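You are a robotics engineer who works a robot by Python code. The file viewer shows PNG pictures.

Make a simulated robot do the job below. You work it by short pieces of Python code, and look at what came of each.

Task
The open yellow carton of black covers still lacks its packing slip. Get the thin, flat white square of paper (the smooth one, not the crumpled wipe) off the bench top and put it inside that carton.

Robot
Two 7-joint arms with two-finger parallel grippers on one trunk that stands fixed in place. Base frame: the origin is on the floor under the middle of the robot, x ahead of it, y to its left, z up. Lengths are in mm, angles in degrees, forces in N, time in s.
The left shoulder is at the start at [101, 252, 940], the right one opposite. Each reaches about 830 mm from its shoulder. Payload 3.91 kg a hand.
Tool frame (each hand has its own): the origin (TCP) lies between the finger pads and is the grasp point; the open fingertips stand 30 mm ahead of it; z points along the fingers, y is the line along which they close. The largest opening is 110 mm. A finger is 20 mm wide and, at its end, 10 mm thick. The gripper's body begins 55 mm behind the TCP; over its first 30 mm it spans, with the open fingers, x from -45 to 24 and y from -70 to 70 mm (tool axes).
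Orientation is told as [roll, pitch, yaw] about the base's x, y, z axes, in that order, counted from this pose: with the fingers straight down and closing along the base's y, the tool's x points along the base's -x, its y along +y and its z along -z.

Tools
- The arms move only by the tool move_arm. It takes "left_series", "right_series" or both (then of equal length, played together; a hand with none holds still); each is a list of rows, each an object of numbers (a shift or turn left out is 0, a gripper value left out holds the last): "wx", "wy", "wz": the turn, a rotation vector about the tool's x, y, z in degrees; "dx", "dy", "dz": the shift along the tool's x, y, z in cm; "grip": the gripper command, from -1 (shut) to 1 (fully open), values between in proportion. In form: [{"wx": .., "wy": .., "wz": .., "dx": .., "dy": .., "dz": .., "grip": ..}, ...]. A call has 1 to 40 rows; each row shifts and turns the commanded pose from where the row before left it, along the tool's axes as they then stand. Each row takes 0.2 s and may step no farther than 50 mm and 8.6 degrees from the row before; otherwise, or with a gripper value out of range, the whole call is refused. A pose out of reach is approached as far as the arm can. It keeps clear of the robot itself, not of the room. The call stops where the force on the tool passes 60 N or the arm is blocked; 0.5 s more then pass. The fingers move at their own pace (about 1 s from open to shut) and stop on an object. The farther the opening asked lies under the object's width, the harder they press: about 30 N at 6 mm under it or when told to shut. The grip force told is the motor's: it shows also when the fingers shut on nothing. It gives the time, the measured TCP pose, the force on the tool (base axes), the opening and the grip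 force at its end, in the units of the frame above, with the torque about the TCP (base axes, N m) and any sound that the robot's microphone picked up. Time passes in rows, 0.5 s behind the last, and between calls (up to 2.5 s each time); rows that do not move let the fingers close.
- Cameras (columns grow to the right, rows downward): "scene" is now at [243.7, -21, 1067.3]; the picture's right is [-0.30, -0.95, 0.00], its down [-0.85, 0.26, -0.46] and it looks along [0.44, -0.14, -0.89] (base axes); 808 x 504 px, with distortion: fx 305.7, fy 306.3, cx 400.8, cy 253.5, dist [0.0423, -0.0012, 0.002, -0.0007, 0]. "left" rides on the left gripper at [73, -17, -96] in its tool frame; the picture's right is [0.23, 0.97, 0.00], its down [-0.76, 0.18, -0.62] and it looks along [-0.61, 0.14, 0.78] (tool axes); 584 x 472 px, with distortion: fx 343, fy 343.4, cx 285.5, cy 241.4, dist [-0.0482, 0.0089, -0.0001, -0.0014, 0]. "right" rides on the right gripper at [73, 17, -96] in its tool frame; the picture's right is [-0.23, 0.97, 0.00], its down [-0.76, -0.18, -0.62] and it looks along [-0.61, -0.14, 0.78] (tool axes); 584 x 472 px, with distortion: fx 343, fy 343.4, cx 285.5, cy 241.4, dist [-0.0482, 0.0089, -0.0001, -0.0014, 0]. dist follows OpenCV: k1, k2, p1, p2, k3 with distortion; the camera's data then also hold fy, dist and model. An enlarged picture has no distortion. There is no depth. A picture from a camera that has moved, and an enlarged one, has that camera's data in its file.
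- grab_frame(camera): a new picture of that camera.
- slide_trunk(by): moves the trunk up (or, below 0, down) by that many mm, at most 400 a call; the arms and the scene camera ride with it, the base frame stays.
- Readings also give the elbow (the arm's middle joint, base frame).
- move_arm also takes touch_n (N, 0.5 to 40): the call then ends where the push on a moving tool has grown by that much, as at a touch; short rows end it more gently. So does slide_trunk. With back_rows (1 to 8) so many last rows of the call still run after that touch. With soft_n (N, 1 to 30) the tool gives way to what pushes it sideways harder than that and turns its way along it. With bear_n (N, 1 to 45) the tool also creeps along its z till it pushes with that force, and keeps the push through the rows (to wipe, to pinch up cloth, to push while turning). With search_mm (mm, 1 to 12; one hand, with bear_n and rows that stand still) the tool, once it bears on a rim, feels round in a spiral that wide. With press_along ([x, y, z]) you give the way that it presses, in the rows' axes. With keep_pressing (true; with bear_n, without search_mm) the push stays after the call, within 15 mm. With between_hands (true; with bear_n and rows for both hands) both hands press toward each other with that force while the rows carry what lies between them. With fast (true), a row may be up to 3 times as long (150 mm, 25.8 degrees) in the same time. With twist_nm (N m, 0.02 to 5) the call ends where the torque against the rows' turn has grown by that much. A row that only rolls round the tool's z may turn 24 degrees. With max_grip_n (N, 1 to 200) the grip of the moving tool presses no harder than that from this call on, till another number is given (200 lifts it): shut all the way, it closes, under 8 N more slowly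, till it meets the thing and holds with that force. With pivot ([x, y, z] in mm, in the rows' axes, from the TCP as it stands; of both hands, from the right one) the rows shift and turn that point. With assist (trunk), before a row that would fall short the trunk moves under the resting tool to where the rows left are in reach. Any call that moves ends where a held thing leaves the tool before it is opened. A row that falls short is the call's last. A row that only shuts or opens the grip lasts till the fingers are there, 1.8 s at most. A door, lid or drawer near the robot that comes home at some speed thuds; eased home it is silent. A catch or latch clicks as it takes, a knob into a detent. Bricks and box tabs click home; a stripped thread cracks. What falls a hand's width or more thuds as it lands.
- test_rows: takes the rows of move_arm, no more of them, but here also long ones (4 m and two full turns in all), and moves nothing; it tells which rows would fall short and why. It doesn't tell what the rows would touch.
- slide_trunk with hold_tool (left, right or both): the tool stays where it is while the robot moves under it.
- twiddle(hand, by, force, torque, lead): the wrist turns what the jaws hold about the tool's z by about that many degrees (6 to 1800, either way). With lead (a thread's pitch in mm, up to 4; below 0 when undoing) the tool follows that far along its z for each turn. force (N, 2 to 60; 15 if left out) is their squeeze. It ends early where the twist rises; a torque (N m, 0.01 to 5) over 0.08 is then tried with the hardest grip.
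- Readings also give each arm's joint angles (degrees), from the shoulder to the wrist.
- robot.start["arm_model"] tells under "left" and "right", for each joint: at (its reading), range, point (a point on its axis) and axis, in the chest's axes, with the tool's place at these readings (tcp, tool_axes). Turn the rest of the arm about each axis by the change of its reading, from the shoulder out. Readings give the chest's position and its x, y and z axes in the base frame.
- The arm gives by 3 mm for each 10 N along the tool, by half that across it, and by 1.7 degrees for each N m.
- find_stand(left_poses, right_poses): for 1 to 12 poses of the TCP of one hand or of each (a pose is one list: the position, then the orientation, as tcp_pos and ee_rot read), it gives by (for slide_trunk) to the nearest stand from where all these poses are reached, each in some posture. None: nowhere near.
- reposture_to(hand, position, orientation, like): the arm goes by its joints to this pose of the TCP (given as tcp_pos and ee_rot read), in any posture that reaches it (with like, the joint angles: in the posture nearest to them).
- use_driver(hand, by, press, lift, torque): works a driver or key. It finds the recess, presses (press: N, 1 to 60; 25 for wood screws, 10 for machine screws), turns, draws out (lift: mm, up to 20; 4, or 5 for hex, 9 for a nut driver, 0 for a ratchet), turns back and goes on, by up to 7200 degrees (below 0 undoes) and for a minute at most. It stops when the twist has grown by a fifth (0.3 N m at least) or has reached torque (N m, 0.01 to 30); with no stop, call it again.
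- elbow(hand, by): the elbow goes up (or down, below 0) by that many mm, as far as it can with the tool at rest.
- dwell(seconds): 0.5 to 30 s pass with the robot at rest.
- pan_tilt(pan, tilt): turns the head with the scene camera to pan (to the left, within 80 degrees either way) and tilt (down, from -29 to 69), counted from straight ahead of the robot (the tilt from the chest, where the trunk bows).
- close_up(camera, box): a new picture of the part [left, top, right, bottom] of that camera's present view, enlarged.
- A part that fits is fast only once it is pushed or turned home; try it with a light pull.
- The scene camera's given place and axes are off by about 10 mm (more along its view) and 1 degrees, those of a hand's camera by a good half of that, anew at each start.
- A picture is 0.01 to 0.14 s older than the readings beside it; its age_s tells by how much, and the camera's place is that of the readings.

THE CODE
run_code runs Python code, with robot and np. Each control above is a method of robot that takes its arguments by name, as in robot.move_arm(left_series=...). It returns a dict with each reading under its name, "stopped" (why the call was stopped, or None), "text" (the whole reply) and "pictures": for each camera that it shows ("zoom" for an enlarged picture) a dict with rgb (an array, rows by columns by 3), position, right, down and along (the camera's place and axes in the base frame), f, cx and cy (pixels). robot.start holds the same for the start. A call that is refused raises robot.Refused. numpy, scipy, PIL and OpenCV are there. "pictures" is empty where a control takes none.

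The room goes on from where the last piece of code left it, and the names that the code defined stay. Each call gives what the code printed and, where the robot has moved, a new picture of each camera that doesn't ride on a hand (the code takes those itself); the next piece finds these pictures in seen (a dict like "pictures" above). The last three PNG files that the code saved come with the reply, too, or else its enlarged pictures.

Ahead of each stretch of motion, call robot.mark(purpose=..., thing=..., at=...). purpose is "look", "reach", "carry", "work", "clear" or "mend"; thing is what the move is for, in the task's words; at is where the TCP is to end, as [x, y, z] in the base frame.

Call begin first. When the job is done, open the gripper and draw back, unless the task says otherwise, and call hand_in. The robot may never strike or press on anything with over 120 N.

Request:
begin()

```text
The code runs in /workdir/runs/start0.
time_s: 0.0
left_tcp_pos: [497.7, 35.3, 879.6]
left_ee_rot: [0.0, 0.1, 0.0]
left_wrist_force: [0.4, 0.2, 0.0]
left_wrist_torque: [0.0, -0.03, -0.03]
left_finger_gap: 110.0
left_grip_force: 0.2
left_joint angles: [131.7, 16.0, -71.0, 96.8, -84.8, 109.2, -97.9]
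left_elbow: [427.3, 319.6, 967.9]
right_tcp_pos: [427.7, -425.1, 899.0]
right_ee_rot: [0.0, 0.1, 0.1]
right_wrist_force: [-0.3, -0.8, 0.0]
right_wrist_torque: [-0.01, -0.02, -0.03]
right_finger_gap: 109.8
right_grip_force: 0.0
right_joint angles: [30.1, 112.3, 21.4, 114.4, 114.8, -91.0, 30.5]
right_elbow: [149.2, -559.7, 1073.4]
trunk travel left (down, up): [-200.0, 314.0]
chest position: [84.9, -0.0, 953.4]
chest axes: [[0.7774, 0.0002, -0.629], [-0.0002, 1.0, 0.0], [0.629, 0.0001, 0.7774]]
head pan, tilt: [-17.3, 62.5]
at 0 s; pictures: scene
```

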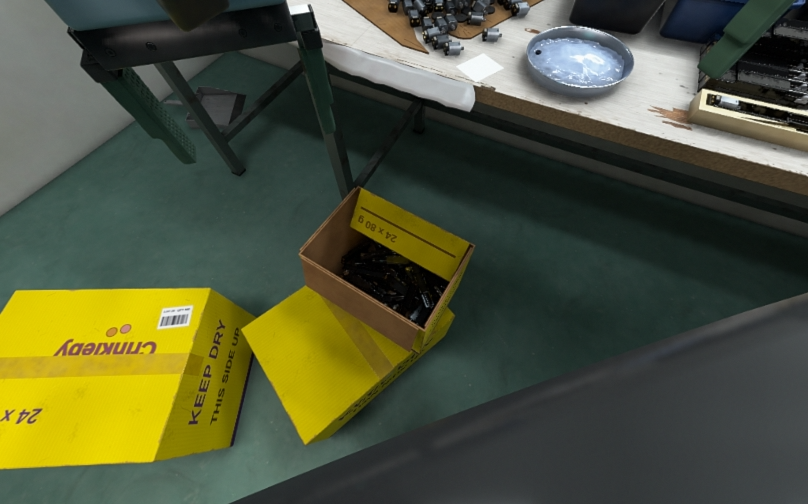

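```python
from PIL import Image
import json
print(robot.start.keys())
for k,v in robot.start['pictures']['scene'].items():
    if k!='rgb': print(k,v)
print(robot.start['arm_model'])
pl=robot.grab_frame(camera='left')['pictures']['left']
pr=robot.grab_frame(camera='right')['pictures']['right']
Image.fromarray(pl['rgb']).save('l.png'); Image.fromarray(pr['rgb']).save('r.png')
z=robot.close_up(camera='scene',box=[380,0,620,150])['pictures']['zoom']
Image.fromarray(z['rgb']).save('z.png')
for p in (pl,pr,z):
    print({k:v for k,v in p.items() if k!='rgb'})
```

```text
dict_keys(['stopped', 'text', 'time_s', 'left_tcp_pos', 'left_ee_rot', 'left_wrist_force', 'left_wrist_torque', 'left_finger_gap', 'left_grip_force', 'left_joint angles', 'left_elbow', 'right_tcp_pos', 'right_ee_rot', 'right_wrist_force', 'right_wrist_torque', 'right_finger_gap', 'right_grip_force', 'right_joint angles', 'right_elbow', 'trunk travel left (down, up)', 'chest position', 'chest axes', 'head pan, tilt', 'pictures', 'arm_model'])
position [ 243.7  -21.  1067.3]
right [-0.2977 -0.9547  0.    ]
down [-0.847   0.2641 -0.4613]
along [ 0.4404 -0.1373 -0.8873]
f 305.7
cx 400.8
cy 253.5
fy 306.3
dist [ 0.0423 -0.0012  0.002  -0.0007  0.    ]
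model radial
age_s 0.036
{'left': {'at': [131.74, 16.04, -71.05, 96.82, -84.77, 109.22, -97.88], 'range': [[-66.0, 170.0], [-23.0, 147.0], [-147.0, 147.0], [2.0, 144.0], [-164.0, 164.0], [-115.0, 115.0], [-172.0, 172.0]], 'point': [[20.0, 182.0, 0.0], [20.0, 252.0, 0.0], [91.6, 279.6, 63.9], [258.0, 316.7, 225.4], [268.9, 229.7, 279.1], [246.7, 34.3, 349.6], [281.3, 34.3, 306.9]], 'axis': [[0.0, -1.0, 0.0], [-0.6658, 0.0, 0.7461], [-0.7171, -0.2763, -0.6399], [0.6967, -0.3121, -0.646], [0.1062, 0.9353, -0.3374], [0.7701, 0.1373, 0.623], [-0.629, 0.0, 0.7774]], 'slides': [False, False, False, False, False, False, False], 'tcp': [366.2, 34.3, 201.9], 'tool_axes': [[-0.7774, -0.0002, -0.629], [-0.0002, 1.0, -0.0001], [0.629, 0.0, -0.7774]]}, 'right': {'at': [30.12, 112.28, 21.4, 114.44, 114.81, -91.02, 30.54], 'range': [[-66.0, 170.0], [-23.0, 147.0], [-147.0, 147.0], [2.0, 144.0], [-164.0, 164.0], [-115.0, 115.0], [-172.0, 172.0]], 'point': [[20.0, -182.0, 0.0], [20.0, -252.0, 0.0], [1.0, -344.4, 32.7], [-24.2, -555.8, 131.9], [43.1, -529.3, 204.9], [180.5, -423.1, 321.0], [215.1, -423.1, 278.2]], 'axis': [[0.0, -1.0, 0.0], [-0.865, 0.0, -0.5018], [-0.1903, -0.9253, 0.328], [-0.7479, 0.3531, 0.5622], [0.6577, 0.5087, 0.5555], [0.3954, -0.8609, 0.3203], [0.6294, 0.0, -0.7771]], 'slides': [False, False, False, False, False, False, False], 'tcp': [300.1, -423.1, 173.3], 'tool_axes': [[-0.7771, -0.0007, -0.6294], [-0.0006, 1.0, -0.0005], [0.6294, 0.0, -0.7771]]}}
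{'position': array([424.7,  17.7, 974.8]), 'right': array([-0.2274,  0.9738,  0.    ]), 'down': array([0.7607, 0.1776, 0.6243]), 'along': array([ 0.608 ,  0.1419, -0.7811]), 'f': 343.0, 'cx': 285.5, 'cy': 241.4, 'fy': 343.4, 'dist': array([-0.0482,  0.0089, -0.0001, -0.0014,  0.    ]), 'model': 'radial', 'age_s': 0.023}
{'position': array([ 355.4, -405.9,  994.6]), 'right': array([2.264e-01, 9.741e-01, 6.000e-04]), 'down': array([ 0.7607, -0.1771,  0.6244]), 'along': array([ 0.6084, -0.141 , -0.781 ]), 'f': 343.0, 'cx': 285.5, 'cy': 241.4, 'fy': 343.4, 'dist': array([-0.0482,  0.0089, -0.0001, -0.0014,  0.    ]), 'model': 'radial', 'age_s': 0.05}
{'position': array([ 243.7,  -21. , 1067.3]), 'right': array([-0.2977, -0.9547,  0.    ]), 'down': array([-0.847 ,  0.2641, -0.4613]), 'along': array([ 0.4404, -0.1373, -0.8873]), 'f': 1050.3, 'cx': 71.0, 'cy': 852.3, 'age_s': 0.036}
at 0 s; pictures: l.png, r.png, z.png
```

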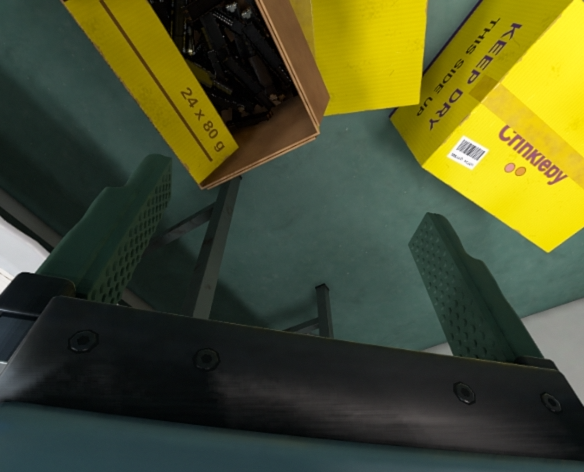

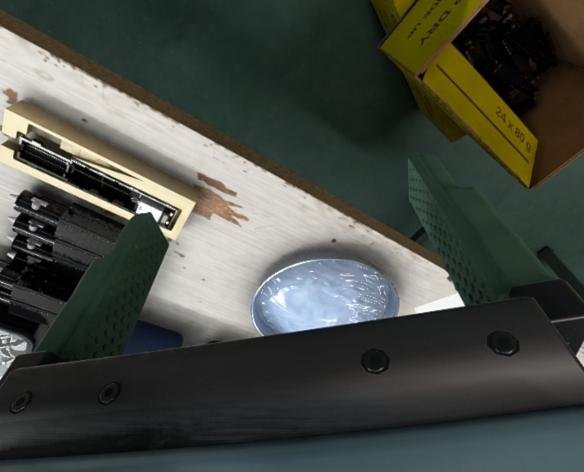

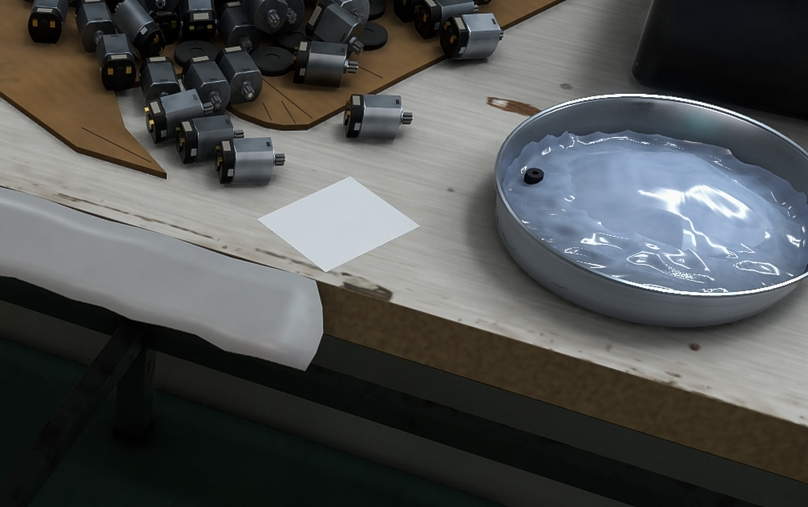

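```python
import cv2
def ray(p,u,v):
    if 'dist' in p and p.get('dist') is not None:
        K=np.array([[p['f'],0,p['cx']],[0,p.get('fy',p['f']),p['cy']],[0,0,1]])
        x,y=cv2.undistortPoints(np.array([[[u,v]]],float),K,np.array(p['dist'],float))[0,0]
    else:
        x=(u-p['cx'])/p['f']; y=(v-p['cy'])/p['f']
    d=x*np.array(p['right'])+y*np.array(p['down'])+np.array(p['along'])
    return np.array(p['position'],float),d/np.linalg.norm(d)
def onz(p,u,v,z):
    o,d=ray(p,u,v); return o+d*(z-o[2])/d[2]
def tri(*obs):
    A=np.zeros((3,3));b=np.zeros(3);R=[]
    for p,u,v in obs:
        o,d=ray(p,u,v);M=np.eye(3)-np.outer(d,d);A+=M;b+=M@o;R.append((o,M))
    X=np.linalg.solve(A,b)
    return X.round(1),[round(float(np.linalg.norm(M@(X-o))),1) for o,M in R]
def proj(p,X):
    X=np.array(X,float)-p['position']
    c=np.array([X@p['right'],X@p['down'],X@p['along']])
    K=np.array([[p['f'],0,p['cx']],[0,p.get('fy',p['f']),p['cy']],[0,0,1]])
    return cv2.projectPoints(c[None],np.zeros(3),np.zeros(3),K,np.array(p.get('dist',np.zeros(5)),float))[0][0,0]
def save(p,n): Image.fromarray(p['rgb']).save(n)
s0=robot.start['pictures']['scene']
z0=z
zr=robot.close_up(camera='right',box=[300,200,500,360])['pictures']['zoom']; save(zr,'zr.png')
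zs=robot.close_up(camera='scene',box=[608,40,808,165])['pictures']['zoom']; save(zs,'zs.png')
zr2=robot.close_up(camera='right',box=[80,130,280,290])['pictures']['zoom']; save(zr2,'zr2.png')
```

```text
at 0 s; pictures: zr.png, zs.png, zr2.png
```

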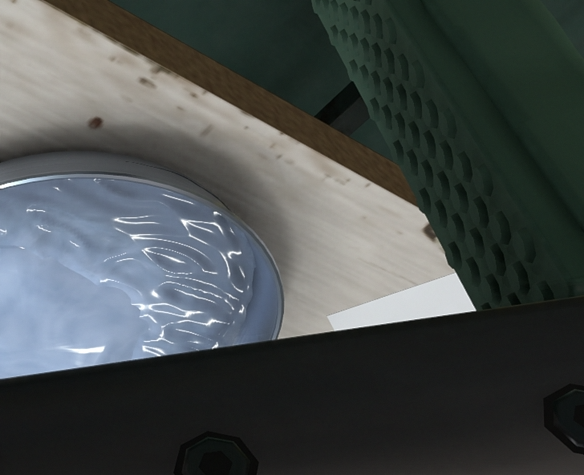

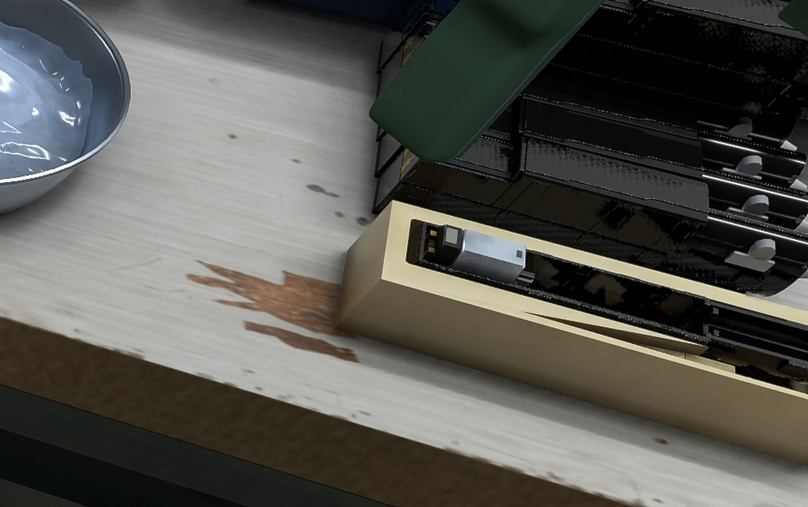

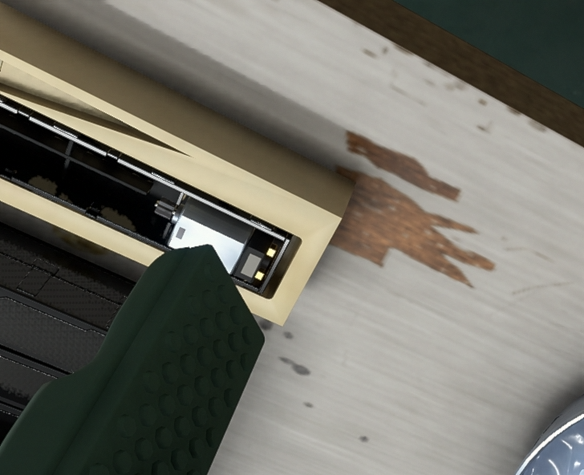

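```python
print('spot',tri((z0,694,347),(zr,95,123)))
print('paper corner',tri((z0,419,226),(zr,328,317)))
print('m1',tri((zs,232,136),(zr2,363,438)))
print('m2',tri((zs,296,160),(zr2,308,405)))
print('m3',tri((zs,197,260),(zr2,473,287)))
print('m4',tri((zs,358,361),(zr2,347,131)))
print('m5',tri((zs,246,322),(zr2,461,191)))
print('carton far-left', tri((s0,358,187),(pl,202,188),(pr,530,187)))
print('carton near-left', tri((s0,300,252),(pl,319,135)))
print('carton far-right', tri((s0,475,245),(pr,419,77)))
zc=robot.close_up(camera='scene',box=[270,170,510,370])['pictures']['zoom']; save(zc,'zc.png')
```

```text
spot (array([ 553.2, -406.9,  756.7]), [2.7, 2.7])
paper corner (array([ 673.8, -333.3,  751.6]), [3.9, 3.9])
m1 (array([ 565.8, -533.9,  765.4]), [3.7, 3.7])
m2 (array([ 544.8, -543.7,  768. ]), [3.1, 3.1])
m3 (array([ 513.9, -479.8,  763.9]), [2.1, 2.1])
m4 (array([ 454.7, -495. ,  767.3]), [0.1, 0.1])
m5 (array([ 480.6, -472.4,  766.2]), [1.6, 1.6])
carton far-left (array([731.1, -58.7, 485.8]), [8.0, 7.9, 0.4])
carton near-left (array([597.6, 100.5, 490.7]), [7.6, 7.6])
carton far-right (array([ 496.7, -259.4,  512.4]), [4.0, 4.0])
at 0 s; pictures: zc.png
```

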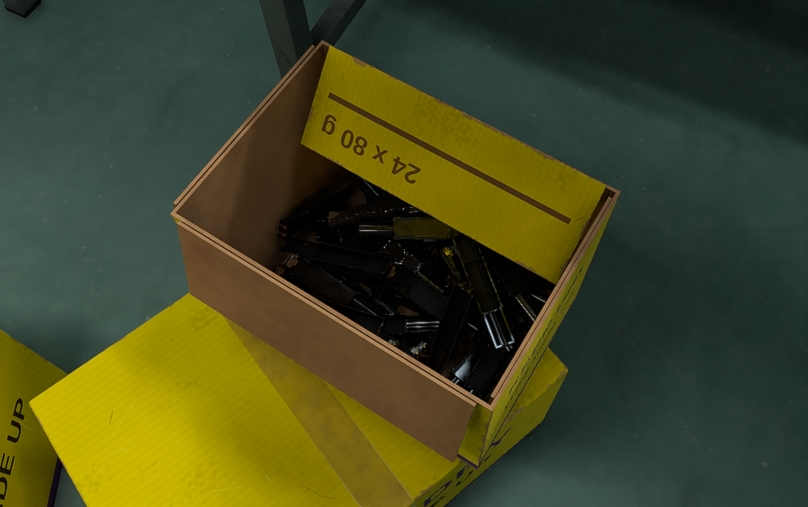

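```python
zp=robot.close_up(camera='scene',box=[430,25,550,115])['pictures']['zoom']; save(zp,'zp.png')
for Z in (750,760):
    print('Z',Z)
    C=[onz(z0,*uv,Z) for uv in [(258,219),(350,177),(419,226),(326,271)]]
    print(np.round(C,1),[round(np.linalg.norm(C[i]-C[(i+1)%4]),1) for i in range(4)],np.mean(C,0))
    print('edge',[onz(z0,*uv,Z).round(1) for uv in [(322,283),(560,353),(806,426)]],[onz(zs,*uv,Z).round(1) for uv in [(0,318),(640,504)]])
    print('edge r',[onz(pr,*uv,Z).round(1) for uv in [(0,28),(200,137),(440,265)]])
    print('pad',[onz(z0,*uv,Z).round(1) for uv in [(318,280),(150,225),(0,188)]])
    print('motors',[onz(z0,*uv,Z).round(1) for uv in [(222,183),(275,183),(350,139),(405,139)]])
    print('dish',[onz(z0,*uv,Z).round(1) for uv in [(500,240),(560,295),(690,326)]],[onz(z0,*uv,Z+30).round(1) for uv in [(495,170),(540,248),(700,296),(620,95)]])
print('carton',[onz(zc,*uv,495).round(1) for uv in [(322,42),(620,191),(492,408),(172,214)]])
```

```text
Z 750
[[ 711.5 -264.   750. ]
 [ 730.3 -322.2  750. ]
 [ 682.6 -337.7  750. ]
 [ 663.9 -279.7  750. ]] [np.float64(61.1), np.float64(50.2), np.float64(61.0), np.float64(50.2)] [ 697.07591261 -300.90315309  750.        ]
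edge [array([ 656.2, -274.2,  750. ]), array([ 578.3, -357. ,  750. ]), array([ 504.7, -434.6,  750. ])] [array([ 523.8, -413.5,  750. ]), array([ 383.5, -564.4,  750. ])]
edge r [array([ 338.7, -585.4,  750. ]), array([ 435.6, -489.2,  750. ]), array([ 609. , -309.5,  750. ])]
pad [array([ 658.8, -273.3,  750. ]), array([ 722.9, -211.3,  750. ]), array([ 774.5, -148.8,  750. ])]
motors [array([ 745. , -257.8,  750. ]), array([ 736.9, -283.6,  750. ]), array([ 761.4, -336.2,  750. ]), array([ 752.8, -363.9,  750. ])]
dish [array([ 660.7, -370.5,  750. ]), array([ 614.7, -377.5,  750. ]), array([ 577.1, -423.5,  750. ])] [array([ 669.3, -360.4,  780. ]), array([ 610.9, -351.6,  780. ]), array([ 561.3, -400.3,  780. ]), array([ 707.5, -449.2,  780. ])]
Z 760
[[ 696.8 -256.3  760. ]
 [ 715.  -312.7  760. ]
 [ 668.8 -327.7  760. ]
 [ 650.6 -271.5  760. ]] [np.float64(59.2), np.float64(48.6), np.float64(59.0), np.float64(48.6)] [ 682.78735565 -292.08174896  760.        ]
edge [array([ 643.2, -266.3,  760. ]), array([ 567.8, -346.4,  760. ]), array([ 496.5, -421.6,  760. ])] [array([ 515. , -401.1,  760. ]), array([ 379.1, -547.3,  760. ])]
edge r [array([ 339.4, -578.1,  760. ]), array([ 432.3, -485.8,  760. ]), array([ 598.6, -313.4,  760. ])]
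pad [array([ 645.7, -265.4,  760. ]), array([ 707.8, -205.3,  760. ]), array([ 757.8, -144.7,  760. ])]
motors [array([ 729.2, -250.4,  760. ]), array([ 721.4, -275.3,  760. ]), array([ 745.1, -326.3,  760. ]), array([ 736.7, -353.1,  760. ])]
dish [array([ 647.5, -359.5,  760. ]), array([ 603. , -366.3,  760. ]), array([ 566.6, -410.8,  760. ])] [array([ 654.5, -348.6,  790. ]), array([ 598.1, -340.1,  790. ]), array([ 550.2, -387.1,  790. ]), array([ 691.4, -434.3,  790. ])]
carton [array([728.7, -66.1, 495. ]), array([ 499.6, -267.1,  495. ]), array([ 360.3, -104.4,  495. ]), array([589.7,  94.8, 495. ])]
at 0 s; pictures: zp.png
```

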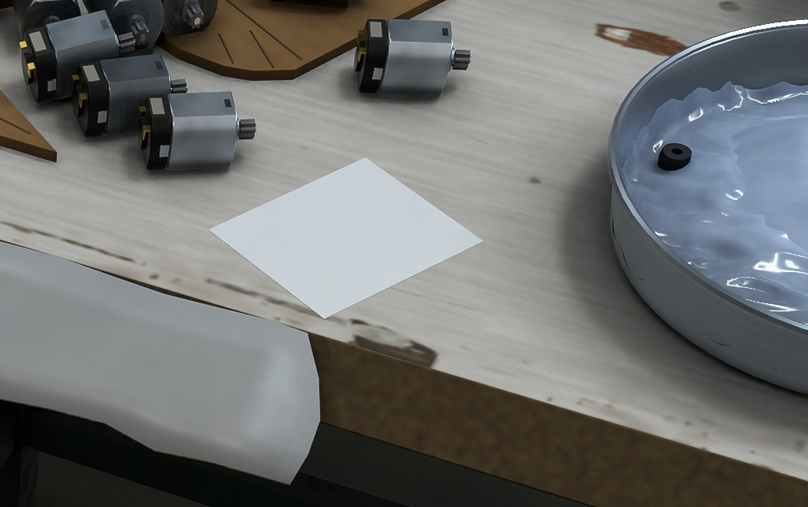

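```python
robot.mark(purpose='look',thing='packing slip on the bench top',at=[427.7,-425.1,899.0])
r=robot.pan_tilt(pan=-28,tilt=42)
print(r['text'])
```

```text
time_s: 1.2
left_tcp_pos: [497.7, 35.3, 879.6]
left_ee_rot: [0.0, 0.1, 0.0]
left_wrist_force: [-0.2, 1.0, -0.5]
left_wrist_torque: [-0.02, -0.04, 0.0]
left_finger_gap: 110.0
left_grip_force: 0.2
left_joint angles: [131.7, 16.0, -71.0, 96.8, -84.8, 109.2, -97.9]
left_elbow: [427.3, 319.6, 967.9]
right_tcp_pos: [427.6, -425.2, 899.0]
right_ee_rot: [0.0, 0.1, 0.0]
right_wrist_force: [0.1, -1.0, 0.2]
right_wrist_torque: [-0.03, 0.01, -0.01]
right_finger_gap: 109.8
right_grip_force: 0.1
right_joint angles: [30.1, 112.3, 21.4, 114.4, 114.8, -91.0, 30.5]
right_elbow: [149.2, -559.7, 1073.4]
trunk travel left (down, up): [-200.0, 314.0]
chest position: [84.9, -0.0, 953.4]
chest axes: [[0.7774, 0.0, -0.629], [0.0, 1.0, 0.0], [0.629, 0.0, 0.7774]]
head pan, tilt: [-28.0, 42.1]
at 1 s; pictures: scene
```

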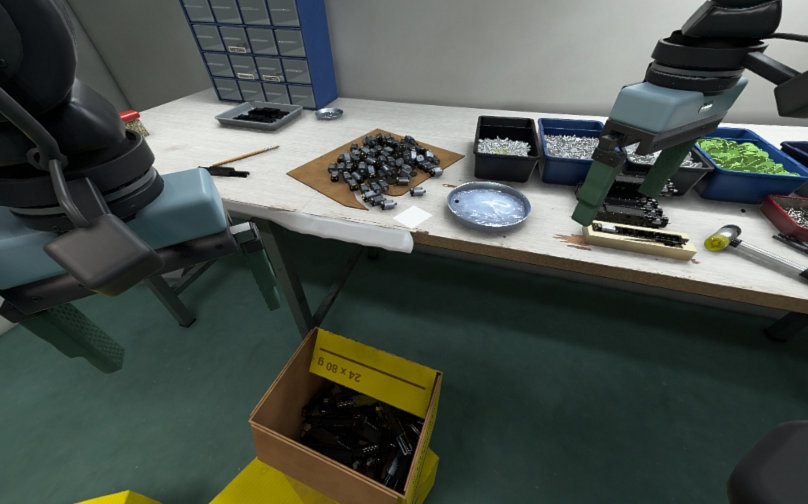

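```python
s1=seen['scene']
print({k:v for k,v in s1.items() if k!='rgb'})
z1=robot.close_up(camera='scene',box=[350,170,510,270])['pictures']['zoom']; save(z1,'z1.png')
z2=robot.close_up(camera='scene',box=[190,130,430,280])['pictures']['zoom']; save(z2,'z2.png')
z3=robot.close_up(camera='scene',box=[200,310,500,504])['pictures']['zoom']; save(z3,'z3.png')
```

```text
{'position': array([ 259.9,  -44.5, 1097.1]), 'right': array([-0.4694, -0.883 ,  0.    ]), 'down': array([-0.5921,  0.3148, -0.7418]), 'along': array([ 0.655 , -0.3482, -0.6706]), 'f': 305.7, 'cx': 400.8, 'cy': 253.5, 'fy': 306.3, 'dist': array([ 0.0423, -0.0012,  0.002 , -0.0007,  0.    ]), 'model': 'radial', 'age_s': 0.045}
at 1 s; pictures: z1.png, z2.png, z3.png
```

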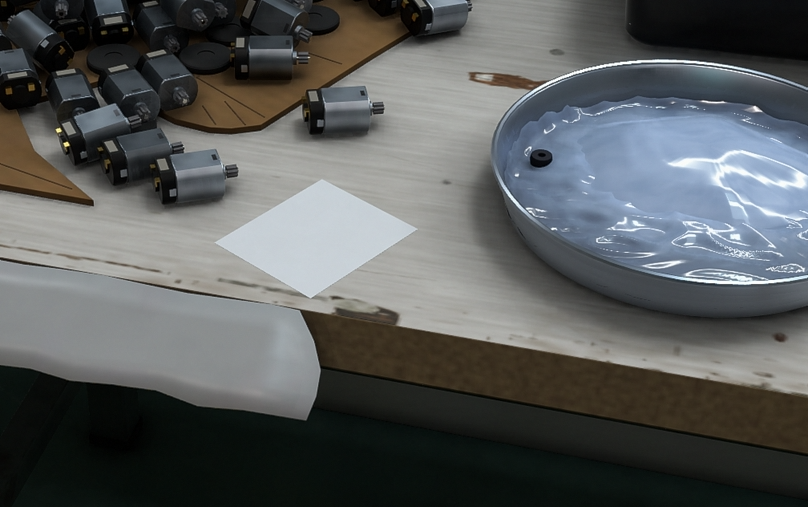

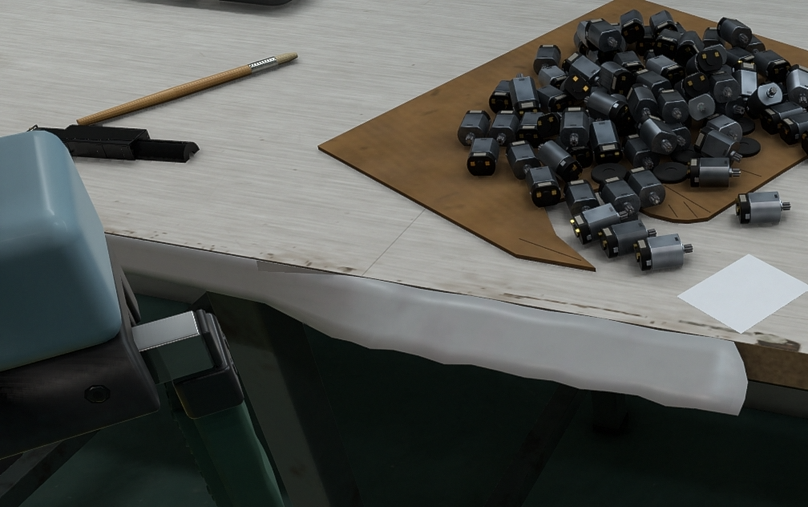

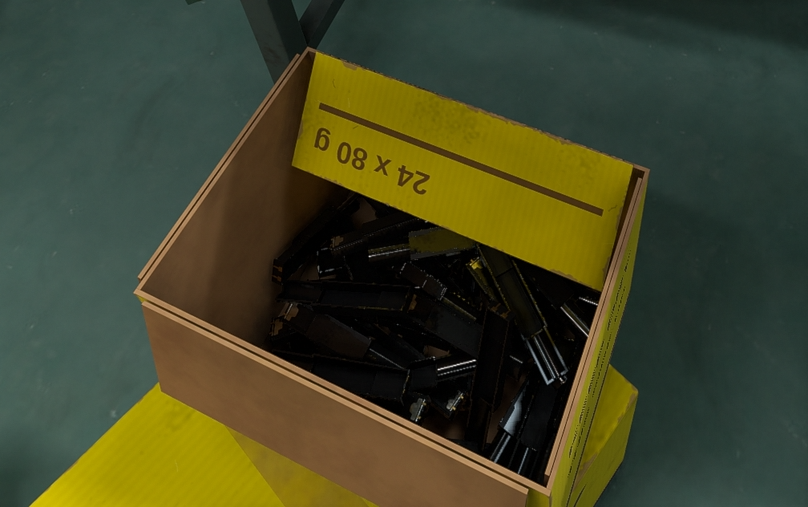

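```python
from scipy.spatial.transform import Rotation as Ro, Slerp
from scipy.optimize import least_squares
R0=np.diag([-1.,1,-1])
def Rof(rpy): return Ro.from_euler('xyz',rpy,degrees=True).as_matrix()@R0
def rpyof(R): return Ro.from_matrix(R@R0).as_euler('xyz',degrees=True)
Z=760
C=np.array([onz(z1,*uv,Z) for uv in [(310,298),(215,243),(322,180),(417,229)]]);print(C.round(1),C.mean(0))
E=np.array([onz(z1,*uv,Z) for uv in [(300,311),(550,354),(806,398)]]+[onz(s1,*uv,Z) for uv in [(600,264),(800,298)]]);print(E.round(1))
O=E[0].copy(); e=(E[0]-E[2]);e/=np.linalg.norm(e); n=np.array([e[1],-e[0],0]); print(O,e,n)
def bf(X): X=np.array(X)-O; return np.array([X@e,X@n,X[...,2]]).T.round(1)
print(bf(C),bf(C.mean(0)))
for h in (20,25,30):
    P=np.array([onz(z1,*uv,Z+h) for uv in [(492,150),(510,108),(580,72),(680,60),(780,78),(520,207),(600,258),(700,282),(790,283)]])
    f=least_squares(lambda q:np.linalg.norm(P[:,:2]-q[:2],axis=1)-q[2],[630,-420,70]); print(h,f.x,bf(np.r_[f.x[:2],Z]),np.abs(f.fun).max())
print('dish base',bf([onz(z1,*uv,Z) for uv in [(510,225),(545,265),(620,303),(720,317)]]))
def rows_through(p0,Rs,wps,step=35,ang=7,grips=None,nrows=None):
    """smooth path through waypoints [(p,R),...]; returns rows"""
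    from scipy.interpolate import PchipInterpolator
    P=np.array([p0]+[w[0] for w in wps],float); RR=Ro.from_matrix([Rs]+[w[1] for w in wps])
    seg=[max(np.linalg.norm(P[i+1]-P[i])/step,np.degrees((RR[i].inv()*RR[i+1]).magnitude())/ang,1e-3) for i in range(len(wps))]
    T=np.r_[0,np.cumsum(seg)]
    N=nrows or int(np.ceil(T[-1]*1.15))+1
    u=np.linspace(0,1,N+1); 
    v=np.minimum(1,np.minimum((np.arange(N)+1)/2.,(N-np.arange(N))/2.5)); u=np.r_[0,np.cumsum(v)]/v.sum()
    t=np.clip(u*T[-1],0,T[-1])
    Pp=PchipInterpolator(T,P)(t) if len(T)>2 else P[0]+np.outer(u,P[1]-P[0])
    Rr=Slerp(T,RR)(t)
    rows=[]
    for i in range(N):
        d=Rr[i].inv().apply(Pp[i+1]-Pp[i])/10; w=np.degrees((Rr[i].inv()*Rr[i+1]).as_rotvec())
        rows.append(dict(dx=float(d[0]),dy=float(d[1]),dz=float(d[2]),wx=float(w[0]),wy=float(w[1]),wz=float(w[2])))
    if grips is not None:
        g0,g1=grips
        for i,rw in enumerate(rows): rw['grip']=float(g0+(g1-g0)*(i+1)/N)
    return rows
def pose(r,h): return np.array(r[h+'_tcp_pos'],float),Rof(r[h+'_ee_rot'])
last=r
up=np.array([0,0,1.])
def Rhor(dirv,sign):
    zz=np.array(dirv,float);zz/=np.linalg.norm(zz); y=sign*up; y=y-zz*(y@zz); y/=np.linalg.norm(y); return np.column_stack([np.cross(y,zz),y,zz])
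pL,RL=pose(last,'left'); pR,RR_=pose(last,'right')
G=O-48*e-33*n
for sg in (1,-1):
    Rg=Rhor(n,sg); print(sg,rpyof(Rg),np.degrees(Ro.from_matrix(RL.T@Rg).magnitude()))
    rows=rows_through(pL,RL,[(G-70*n,Rg),(G,Rg)])
    print(len(rows),robot.test_rows(left_series=rows)['text'])
```

```text
[[ 638.6 -267.2  760. ]
 [ 684.3 -252.5  760. ]
 [ 702.3 -308.6  760. ]
 [ 656.7 -323.7  760. ]] [ 670.49414666 -288.00114911  760.        ]
[[ 633.7 -260.4  760. ]
 [ 573.  -324.1  760. ]
 [ 514.7 -385.2  760. ]
 [ 422.1 -483.   760. ]
 [ 258.8 -654.6  760. ]]
[ 633.71309203 -260.42173279  760.        ] [0.69018173 0.72363609 0.        ] [ 0.72363609 -0.69018173  0.        ]
[[ -1.6   8.2   0. ]
 [ 40.7  31.2   0. ]
 [ 12.5  82.9   0. ]
 [-29.9  60.3   0. ]] [ 5.4 45.7  0. ]
20 [ 620.31300349 -423.96890286   76.75510295] [-127.6  103.2    0. ] 1.435067550839193
25 [ 614.63004853 -417.98547649   75.54483644] [-127.2   94.9    0. ] 1.4124395720321559
30 [ 608.94709366 -412.00205003   74.33456988] [-126.8   86.7    0. ] 1.3898116326826369
dish base [[ -63.2   72.3    0. ]
 [ -79.4   50.5    0. ]
 [-108.1   35.1    0. ]
 [-142.7   36.4    0. ]]
1 [  90.            0.         -133.64449585] 147.74935656782972
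28 left hand would fall short: row 19, 20, 21, 22, 23, 24, 25, 27, 28 (row 19: the arm would meet the robot's body; short by 4.0 mm and 2.0 degrees; another posture of the arm reaches the last pose; with assist the robot looks for a place from which the rows are in reach)
-1 [-90.           0.          46.35550415] 98.9481827167896
20 left hand would fall short: row 13, 14, 15, 16, 17 (row 13: joint 5 at its end (1 is at the shoulder); short by 8.0 mm and 3.0 degrees; another posture of the arm reaches the last pose; with assist the robot looks for a place from which the rows are in reach)
at 1 s; pictures: scene
```

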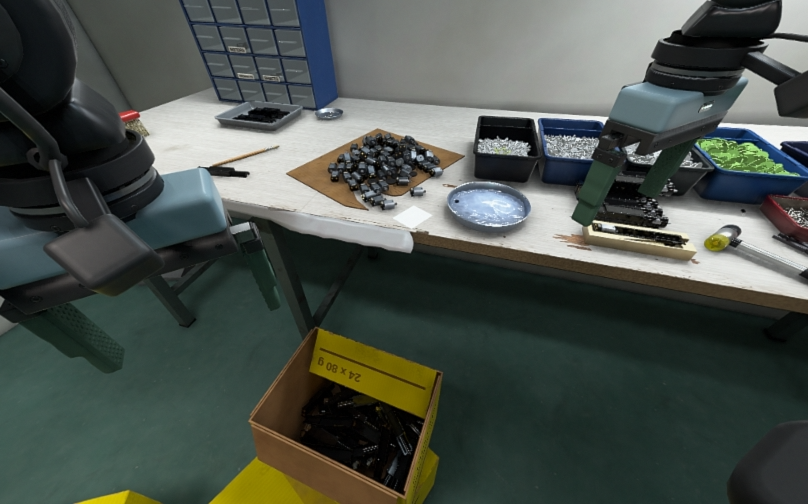

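```python
AM=robot.start['arm_model']
def fk(h,q,r=None):
    r=r or last
    m=AM[h];T=np.eye(4);pts=[]
    for a,p,ax,qq in zip(m['at'],m['point'],m['axis'],q):
        ax=np.array(ax)/np.linalg.norm(ax);Rj=Ro.from_rotvec(ax*np.radians(qq-a)).as_matrix();Tj=np.eye(4);Tj[:3,:3]=Rj;Tj[:3,3]=np.array(p)-Rj@np.array(p)
        pts.append(T[:3,:3]@np.array(p)+T[:3,3]);T=T@Tj
    Cx=np.array(r['chest axes']).T;cp=np.array(r['chest position'])
    return Cx@(T[:3,:3]@np.array(m['tcp'])+T[:3,3])+cp, Cx@T[:3,:3]@np.array(m['tool_axes']).T,[Cx@p+cp for p in pts]
print(fk('left',last['left_joint angles']))
def Rz(a): return Ro.from_euler('z',a,degrees=True).as_matrix()
for hd in (-20,-10,0,10,20,30):
  for sg in (-1,):
    d=Rz(hd)@n; Rg=Rhor(d,sg)
    rows=rows_through(pL,RL,[(G-70*d,Rg),(G,Rg)])
    print(hd,sg,len(rows),robot.test_rows(left_series=rows)['text'])
```

```text
(array([496.57592652,  33.92482412, 880.01713971]), array([[-9.99991705e-01,  3.67412622e-04, -2.89617610e-05],
       [ 3.85823690e-04,  9.99999373e-01, -1.12935734e-03],
       [ 2.85260448e-05, -1.08130796e-03, -9.99991122e-01]]), [array([100.448, 182.   , 940.82 ]), array([100.448, 252.   , 940.82 ]), array([196.32537875, 279.53299529, 945.39345556]), array([427.30506427, 316.47939682, 966.14255489]), array([ 469.54019273,  229.49183471, 1001.08297852]), array([ 496.58542893,   34.13937342, 1070.00449838]), array([ 496.62357723,   34.07729585, 1015.04615231])])
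-20 -1 19 every row is in reach
-10 -1 20 left hand would fall short: row 18, 19, 20 (row 18: the arm would meet the robot's body; short by 25.0 mm and 0.0 degrees; another posture of the arm reaches the last pose; with assist the robot looks for a place from which the rows are in reach)
0 -1 20 left hand would fall short: row 13, 14, 15, 16, 17 (row 13: joint 5 at its end (1 is at the shoulder); short by 8.0 mm and 3.0 degrees; another posture of the arm reaches the last pose; with assist the robot looks for a place from which the rows are in reach)
10 -1 21 left hand would fall short: row 13, 14, 15, 16, 17, 18, 20 (row 13: joint 5 at its end (1 is at the shoulder); short by 7.0 mm and 3.0 degrees; another posture of the arm reaches the last pose; with assist the robot looks for a place from which the rows are in reach)
20 -1 21 left hand would fall short: row 14, 15, 16, 17, 18, 19, 20, 21 (row 14: the arm would meet the robot's body; short by 6.0 mm and 2.0 degrees; no clear posture reaches the last pose from here; it does with the tool turned by [0.0, 0.0, -15.0] degrees about the base axes; with assist the robot looks for a place from which the rows are in reach)
30 -1 22 left hand would fall short: row 15, 16, 17, 18, 19, 20, 21, 22 (row 15: the arm would meet the robot's body; short by 9.0 mm and 4.0 degrees; no clear posture reaches the last pose from here; it does with the tool turned by [0.0, 0.0, -30.0] degrees about the base axes; with assist the robot looks for a place from which the rows are in reach)
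at 1 s; pictures: scene
```

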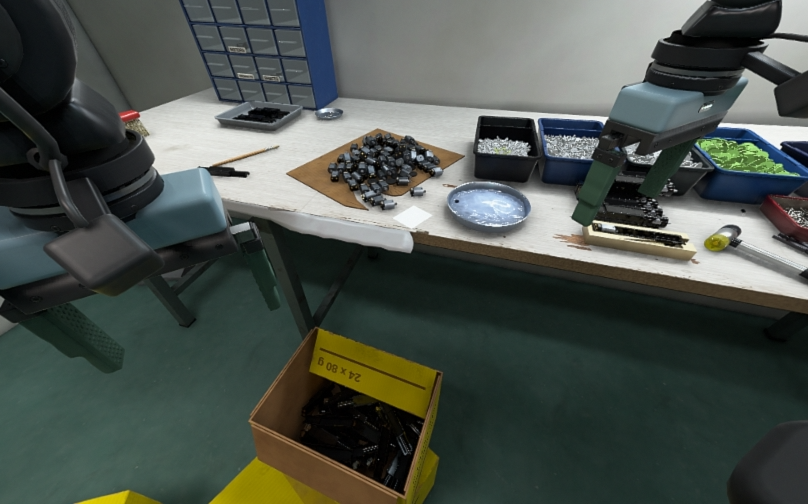

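```python
Pc=np.array([676,-290,760.])
for yaw in (0,-20,20,45):
    Rv=Rof([0,0,yaw])
    end=Pc-48*e-38*n
    rows=rows_through(pR,RR_,[(Pc+90*up,Rv),(Pc+30*up,Rv),(end+30*up,Rv),(end+100*up,Rv)])
    print(yaw,len(rows),robot.test_rows(right_series=rows)['text'])
cart=np.array([onz(z3,*uv,495) for uv in [(308,47),(649,169),(549,497),(135,292)]]);print(cart.round(0),cart.mean(0))
for hd in (-20,-25,-30):
    d=Rz(hd)@n; Rg=Rhor(d,-1)
    for yaw in (0,20,40):
        Rd=Rof([0,0,yaw])
        rows=rows_through(pL,RL,[(G-70*d,Rg),(G,Rg),(G-80*d+15*up,Rg),(np.array([540,-80,600.]),Rd),(np.array([540,-80,450.]),Rd)],step=50,ang=10,nrows=40)
        print(hd,yaw,len(rows),robot.test_rows(left_series=rows)['text'])
```

```text
0 17 right hand would fall short: row 9, 10 (row 9: joint 2 at its end (1 is at the shoulder); short by 5.0 mm and 0.0 degrees; another posture of the arm reaches the last pose; with assist the robot looks for a place from which the rows are in reach)
-20 17 right hand would fall short: row 10 (row 10: joint 2 at its end (1 is at the shoulder); short by 12.0 mm and 2.0 degrees; another posture of the arm reaches the last pose; with assist the robot looks for a place from which the rows are in reach)
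20 17 right hand would fall short: row 10 (row 10: joint 2 at its end (1 is at the shoulder); short by 12.0 mm and 2.0 degrees; another posture of the arm reaches the last pose; with assist the robot looks for a place from which the rows are in reach)
45 17 right hand would fall short: row 9, 10 (row 9: joint 2 at its end (1 is at the shoulder); short by 4.0 mm and 1.0 degrees; another posture of the arm reaches the last pose; with assist the robot looks for a place from which the rows are in reach)
[[ 718.  -66.  495.]
 [ 489. -263.  495.]
 [ 349. -100.  495.]
 [ 580.   96.  495.]] [534.28295421 -83.36219126 495.        ]
-20 0 40 every row is in reach
-20 20 40 every row is in reach
-20 40 40 every row is in reach
-25 0 40 every row is in reach
-25 20 40 every row is in reach
-25 40 40 every row is in reach
-30 0 40 every row is in reach
-30 20 40 every row is in reach
-30 40 40 every row is in reach
at 1 s; pictures: scene
```

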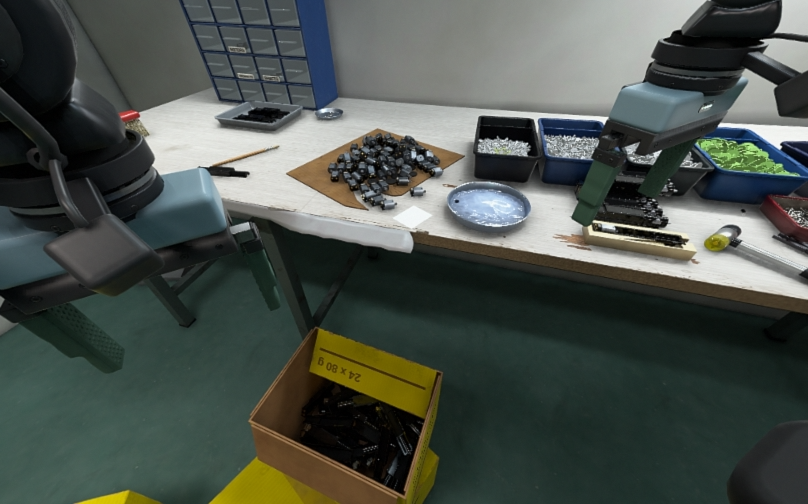

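```python
def ik_track(h,q,path):
    q=np.array(q,float);rg=np.array(AM[h]['range']);out=[]
    for p,R in path:
        for it in range(30):
            P,Rm,_=fk(h,q);err=np.r_[(p-P),Ro.from_matrix(R@Rm.T).as_rotvec()*200]
            if np.linalg.norm(err)<0.2:break
            J=np.zeros((6,7))
            for j in range(7):
                qq=q.copy();qq[j]+=.01;P2,R2,_=fk(h,qq);J[:,j]=np.r_[P2-P,Ro.from_matrix(R2@Rm.T).as_rotvec()*200]/.01
            q=np.clip(q+np.clip(J.T@np.linalg.solve(J@J.T+.05*np.eye(6),err),-5,5),rg[:,0],rg[:,1])
        out.append((q.copy(),np.linalg.norm(err),fk(h,q)[2][3]))
    return out
def path_of(p,R,rows):
    out=[];p=p.copy()
    for rw in rows:
        p=p+R@np.array([rw.get('dx',0),rw.get('dy',0),rw.get('dz',0)])*10
        R=R@Ro.from_rotvec(np.radians([rw.get('wx',0),rw.get('wy',0),rw.get('wz',0)])).as_matrix();out.append((p,R))
    return out
np.set_printoptions(suppress=True,linewidth=160)
Rv=Rof([0,0,0]);rows=rows_through(pR,RR_,[(Pc+90*up,Rv),(Pc+30*up,Rv),(end+30*up,Rv),(end+100*up,Rv)])
for (q,er,el),(p,_) in zip(ik_track('right',last['right_joint angles'],path_of(pR,RR_,rows)),path_of(pR,RR_,rows)): print(p.round(),q.round(),round(er,1),el.round())
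for rpy in ([0,0,0],[0,-5,0],[0,-10,0],[0,-15,0],[0,-20,0],[10,-10,0],[15,0,0]):
    Rv=Rof(rpy); t=-30*Rv[:,2]
    rows=rows_through(pR,RR_,[(Pc+t+60*up,Rv),(Pc+t,Rv),(end+t,Rv),(end+t+70*up,Rv)],nrows=36)
    print(rpy,Rv[:,2].round(2),robot.test_rows(right_series=rows)['text'])
```

```text
[ 451. -412.  899.] [ 24. 118.  24. 111. 117. -87.  29.] 0.2 [ 171. -541. 1094.]
[ 496. -388.  898.] [ 14. 127.  29. 104. 122. -81.  28.] 0.0 [ 214. -510. 1120.]
[ 536. -366.  896.] [  6. 134.  32.  96. 125. -79.  27.] 0.0 [ 253. -481. 1130.]
[ 572. -347.  892.] [ -0. 140.  35.  88. 128. -78.  25.] 0.0 [ 287. -455. 1130.]
[ 603. -330.  888.] [ -5. 145.  37.  81. 130. -78.  24.] 0.0 [ 315. -430. 1125.]
[ 629. -316.  882.] [-12. 147.  42.  74. 128. -80.  23.] 1.6 [ 338. -416. 1108.]
[ 649. -305.  876.] [-19. 147.  52.  68. 122. -84.  24.] 7.9 [ 357. -414. 1081.]
[ 664. -296.  868.] [-25. 147.  61.  63. 116. -87.  25.] 15.0 [ 370. -411. 1056.]
[ 673. -291.  859.] [-30. 147.  68.  60. 111. -90.  26.] 19.9 [ 379. -410. 1037.]
[ 676. -290.  849.] [-33. 147.  72.  60. 108. -91.  26.] 17.4 [ 383. -409. 1024.]
[ 676. -290.  813.] [-36. 147.  73.  62. 105. -88.  27.] 7.2 [ 388. -409. 1007.]
[ 675. -290.  790.] [-39. 147.  73.  63. 104. -86.  28.] 2.3 [ 390. -409.  996.]
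[ 641. -295.  790.] [-36. 141.  72.  75. 103. -85.  34.] 0.0 [ 370. -440. 1002.]
[ 615. -299.  790.] [-35. 136.  71.  83. 103. -84.  37.] 0.0 [ 354. -460. 1004.]
[ 615. -299.  810.] [-33. 137.  72.  83. 104. -86.  37.] 0.0 [ 352. -460. 1012.]
[ 615. -299.  842.] [-30. 137.  73.  81. 105. -90.  36.] 0.0 [ 351. -457. 1025.]
[ 615. -299.  860.] [-29. 138.  74.  80. 106. -92.  36.] 0.0 [ 350. -455. 1033.]
[0, 0, 0] [ 0.  0. -1.] right hand would fall short: row 20 (row 20: joint 2 at its end (1 is at the shoulder); short by 6.0 mm and 0.0 degrees; another posture of the arm reaches the last pose; with assist the robot looks for a place from which the rows are in reach)
[0, -5, 0] [ 0.09  0.   -1.  ] every row is in reach
[0, -10, 0] [ 0.17  0.   -0.98] every row is in reach
[0, -15, 0] [ 0.26  0.   -0.97] every row is in reach
[0, -20, 0] [ 0.34  0.   -0.94] every row is in reach
[10, -10, 0] [ 0.17  0.17 -0.97] every row is in reach
[15, 0, 0] [ 0.    0.26 -0.97] every row is in reach
at 1 s; pictures: scene
```

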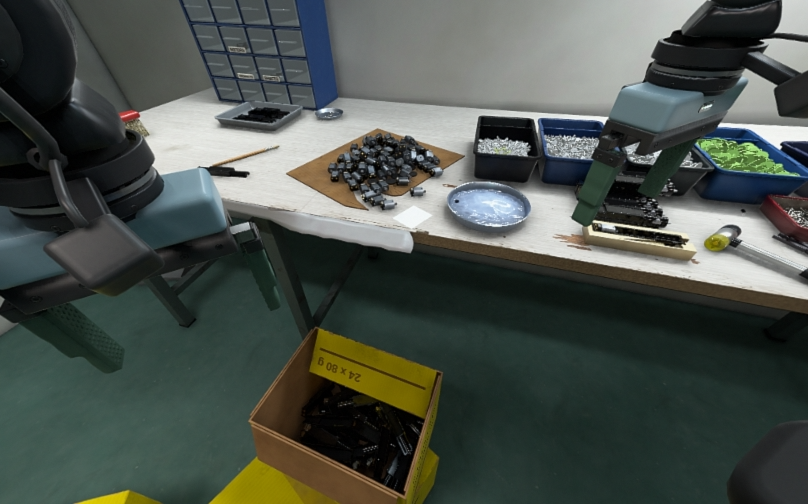

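```python
Rv=Rof([0,-10,0])
tipoff=Rv@np.array([9,0,30.])   # low edge of the shut fingertips
hov=Pc-tipoff+55*up
rows=rows_through(pR,RR_,[(hov,Rv)],grips=(1,0.1),step=32)
print(len(rows),hov,robot.test_rows(right_series=rows)['text'])
robot.mark(purpose='reach',thing='packing slip',at=[float(x) for x in (Pc-tipoff)])
last=robot.move_arm(right_series=rows); print(last['text'])
cmdR=(hov.copy(),Rv.copy())
h1=robot.grab_frame(camera='right')['pictures']['right']; save(h1,'h1.png')
print({k:v for k,v in h1.items() if k!='rgb'})
```

```text
12 [ 679.65382445 -290.          846.10706619] every row is in reach
time_s: 4.2
left_tcp_pos: [497.6, 35.4, 879.6]
left_ee_rot: [0.0, 0.1, 0.0]
left_wrist_force: [0.4, 0.1, 0.1]
left_wrist_torque: [-0.01, -0.01, 0.01]
left_finger_gap: 110.0
left_grip_force: 0.0
left_joint angles: [131.6, 16.1, -71.2, 96.9, -84.9, 109.1, -97.9]
left_elbow: [427.7, 316.0, 967.5]
right_tcp_pos: [679.2, -287.1, 847.3]
right_ee_rot: [0.0, -9.9, -0.1]
right_wrist_force: [0.3, -0.5, 0.3]
right_wrist_torque: [0.02, -0.02, 0.0]
right_finger_gap: 61.1
right_grip_force: 0.1
right_joint angles: [-25.4, 145.5, 60.5, 71.7, 109.3, -75.4, 31.5]
right_elbow: [367.1, -418.8, 1052.4]
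right joints allow a turn about the tool's z of: [140.0, -200.0]
trunk travel left (down, up): [-200.0, 314.0]
chest position: [85.3, -0.5, 954.0]
chest axes: [[0.7783, 0.0, -0.6279], [-0.0001, 1.0, 0.0], [0.6279, 0.0001, 0.7783]]
head pan, tilt: [-28.0, 42.1]
{'position': array([ 590.6, -269.5,  928.4]), 'right': array([0.2262, 0.9733, 0.0384]), 'down': array([ 0.6425, -0.1787,  0.7452]), 'along': array([ 0.7322, -0.1439, -0.6658]), 'f': 343.0, 'cx': 285.5, 'cy': 241.4, 'fy': 343.4, 'dist': array([-0.0482,  0.0089, -0.0001, -0.0014,  0.    ]), 'model': 'radial', 'age_s': 0.05}
at 4 s; pictures: scene, h1.png
```

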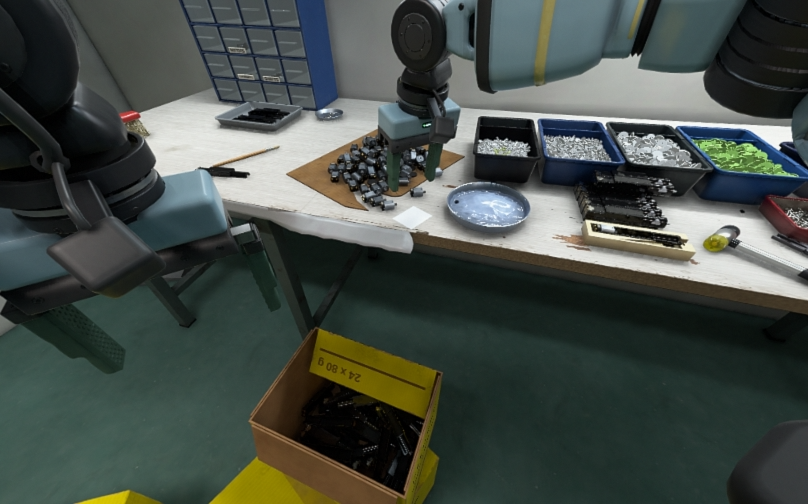

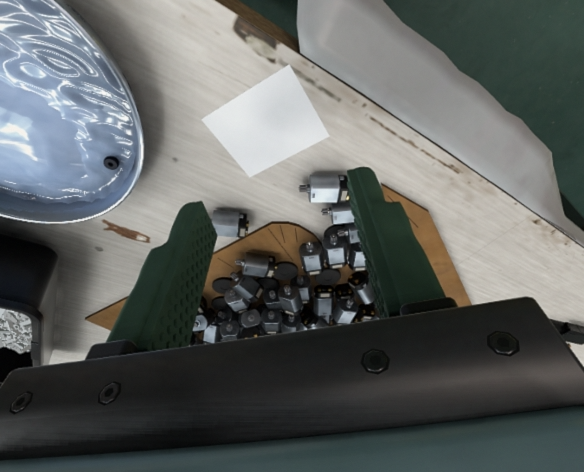

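```python
zh=robot.close_up(camera='right',box=[170,0,390,190])['pictures']['zoom']; save(zh,'zh.png')
s2=seen['scene']
zs2=robot.close_up(camera='scene',box=[350,140,510,260])['pictures']['zoom']; save(zs2,'zs2.png')
hc=[(291,64),(329,135),(250,177),(202,119)]
for a,b,c in zip(hc,[(310,298),(215,243),(322,180),(417,229)],[(326,271),(258,219),(350,177),(419,226)]):
    print(tri((h1,*a),(z1,*b)),tri((h1,*a),(z0,*c)))
print('hand-hand',tri((h1,202,119),(zr,328,317)))
for Z in (745,750,755,760):
    C=np.array([onz(h1,*uv,Z) for uv in hc]);print(Z,C.round(1).tolist(),C.mean(0).round(1),[round(float(np.linalg.norm(C[i]-C[(i+1)%4])),1) for i in range(4)])
```

```text
(array([ 659.3, -277.1,  743.2]), [2.1, 2.1]) (array([ 656.1, -275. ,  755.8]), [0.1, 0.1])
(array([ 706.1, -262.5,  743.4]), [0.7, 0.7]) (array([ 701.5, -261. ,  754.9]), [2.2, 2.2])
(array([ 720.8, -317.8,  747.2]), [1.7, 1.7]) (array([ 713.3, -312.7,  760.5]), [0.9, 0.9])
(array([ 675.6, -333.6,  745.2]), [2.8, 2.8]) (array([ 669.8, -327.3,  759.7]), [1.0, 1.0])
hand-hand (array([ 678.1, -331.9,  743.4]), [0.0, 0.0])
745 [[660.1, -275.5, 745.0], [705.8, -262.1, 745.0], [723.8, -317.3, 745.0], [677.3, -331.4, 745.0]] [ 691.7 -296.6  745. ] [47.6, 58.1, 48.5, 58.5]
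750 [[658.2, -275.3, 750.0], [702.6, -262.3, 750.0], [720.1, -316.0, 750.0], [675.0, -329.7, 750.0]] [ 689.  -295.8  750. ] [46.3, 56.5, 47.2, 56.9]
755 [[656.3, -275.1, 755.0], [699.5, -262.5, 755.0], [716.5, -314.7, 755.0], [672.6, -328.0, 755.0]] [ 686.2 -295.1  755. ] [45.0, 54.9, 45.9, 55.3]
760 [[654.4, -275.0, 760.0], [696.4, -262.7, 760.0], [712.9, -313.4, 760.0], [670.2, -326.3, 760.0]] [ 683.5 -294.4  760. ] [43.7, 53.3, 44.6, 53.8]
at 4 s; pictures: zh.png, zs2.png
```

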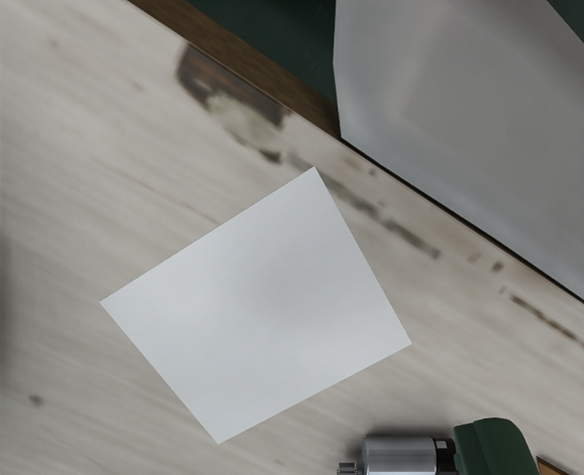

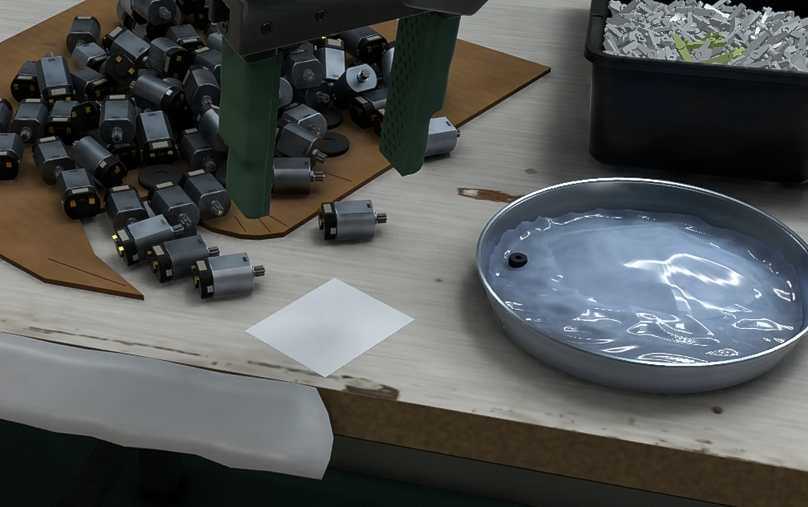

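```python
pR,RR_=pose(last,'right')
K=np.array([695,-300,747.])
a=K-tipoff+22*up
rows=rows_through(pR,RR_,[(a,Rv)],grips=(-0.3,-1),step=16)
for rw in rows: rw['grip']=-1
print(len(rows),robot.test_rows(right_series=rows)['text'])
robot.mark(purpose='reach',thing='packing slip',at=[float(x) for x in (K-tipoff)])
def lin(R,dv,N,**kw):
    d=R.T@np.array(dv,float)/10/N
    return [dict(dx=float(d[0]),dy=float(d[1]),dz=float(d[2]),**kw) for _ in range(N)]
rows2=lin(Rv,[0,0,-32],16)
print(robot.test_rows(right_series=rows+rows2)['text'])
last=robot.move_arm(right_series=rows+rows2,touch_n=2.0,max_grip_n=15); print(last['text'])
p,R=pose(last,'right'); print('tip',p+R@np.array([9,0,30.]))
h2=robot.grab_frame(camera='right')['pictures']['right']; save(h2,'h2.png')
zs2=robot.close_up(camera='scene',box=[350,170,510,270])['pictures']['zoom']; save(zs2,'zs2.png')
```

```text
5 every row is in reach
every row is in reach
time_s: 9.9
left_tcp_pos: [497.6, 35.3, 879.6]
left_ee_rot: [0.0, 0.1, 0.0]
left_wrist_force: [-0.6, -0.7, -0.2]
left_wrist_torque: [-0.02, -0.05, 0.0]
left_finger_gap: 110.0
left_grip_force: 0.1
left_joint angles: [131.6, 16.1, -71.1, 96.9, -84.9, 109.1, -97.9]
left_elbow: [427.7, 316.0, 967.5]
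right_tcp_pos: [700.9, -299.6, 773.3]
right_ee_rot: [-0.2, -9.9, 0.2]
right_wrist_force: [-1.1, -0.8, 0.0]
right_wrist_torque: [0.02, -0.01, 0.01]
right_finger_gap: 0.0
right_grip_force: 5.4
right_joint angles: [-33.5, 147.2, 58.8, 66.0, 107.7, -68.5, 27.8]
right_elbow: [384.1, -413.3, 1014.1]
right joints allow a turn about the tool's z of: [140.0, -200.0]
trunk travel left (down, up): [-201.0, 313.0]
chest position: [85.3, -0.5, 953.9]
chest axes: [[0.7782, 0.0, -0.628], [0.0, 1.0, 0.0], [0.628, 0.0, 0.7782]]
head pan, tilt: [-28.0, 42.1]
stopped in row 20 (right hand): the force on the tool changed by as much as was asked; the commanded pose now lies on the row's line, as far along as the tool got
tip [ 697.19224578 -299.71766274  742.19953836]
at 10 s; pictures: scene, h2.png, zs2.png
```

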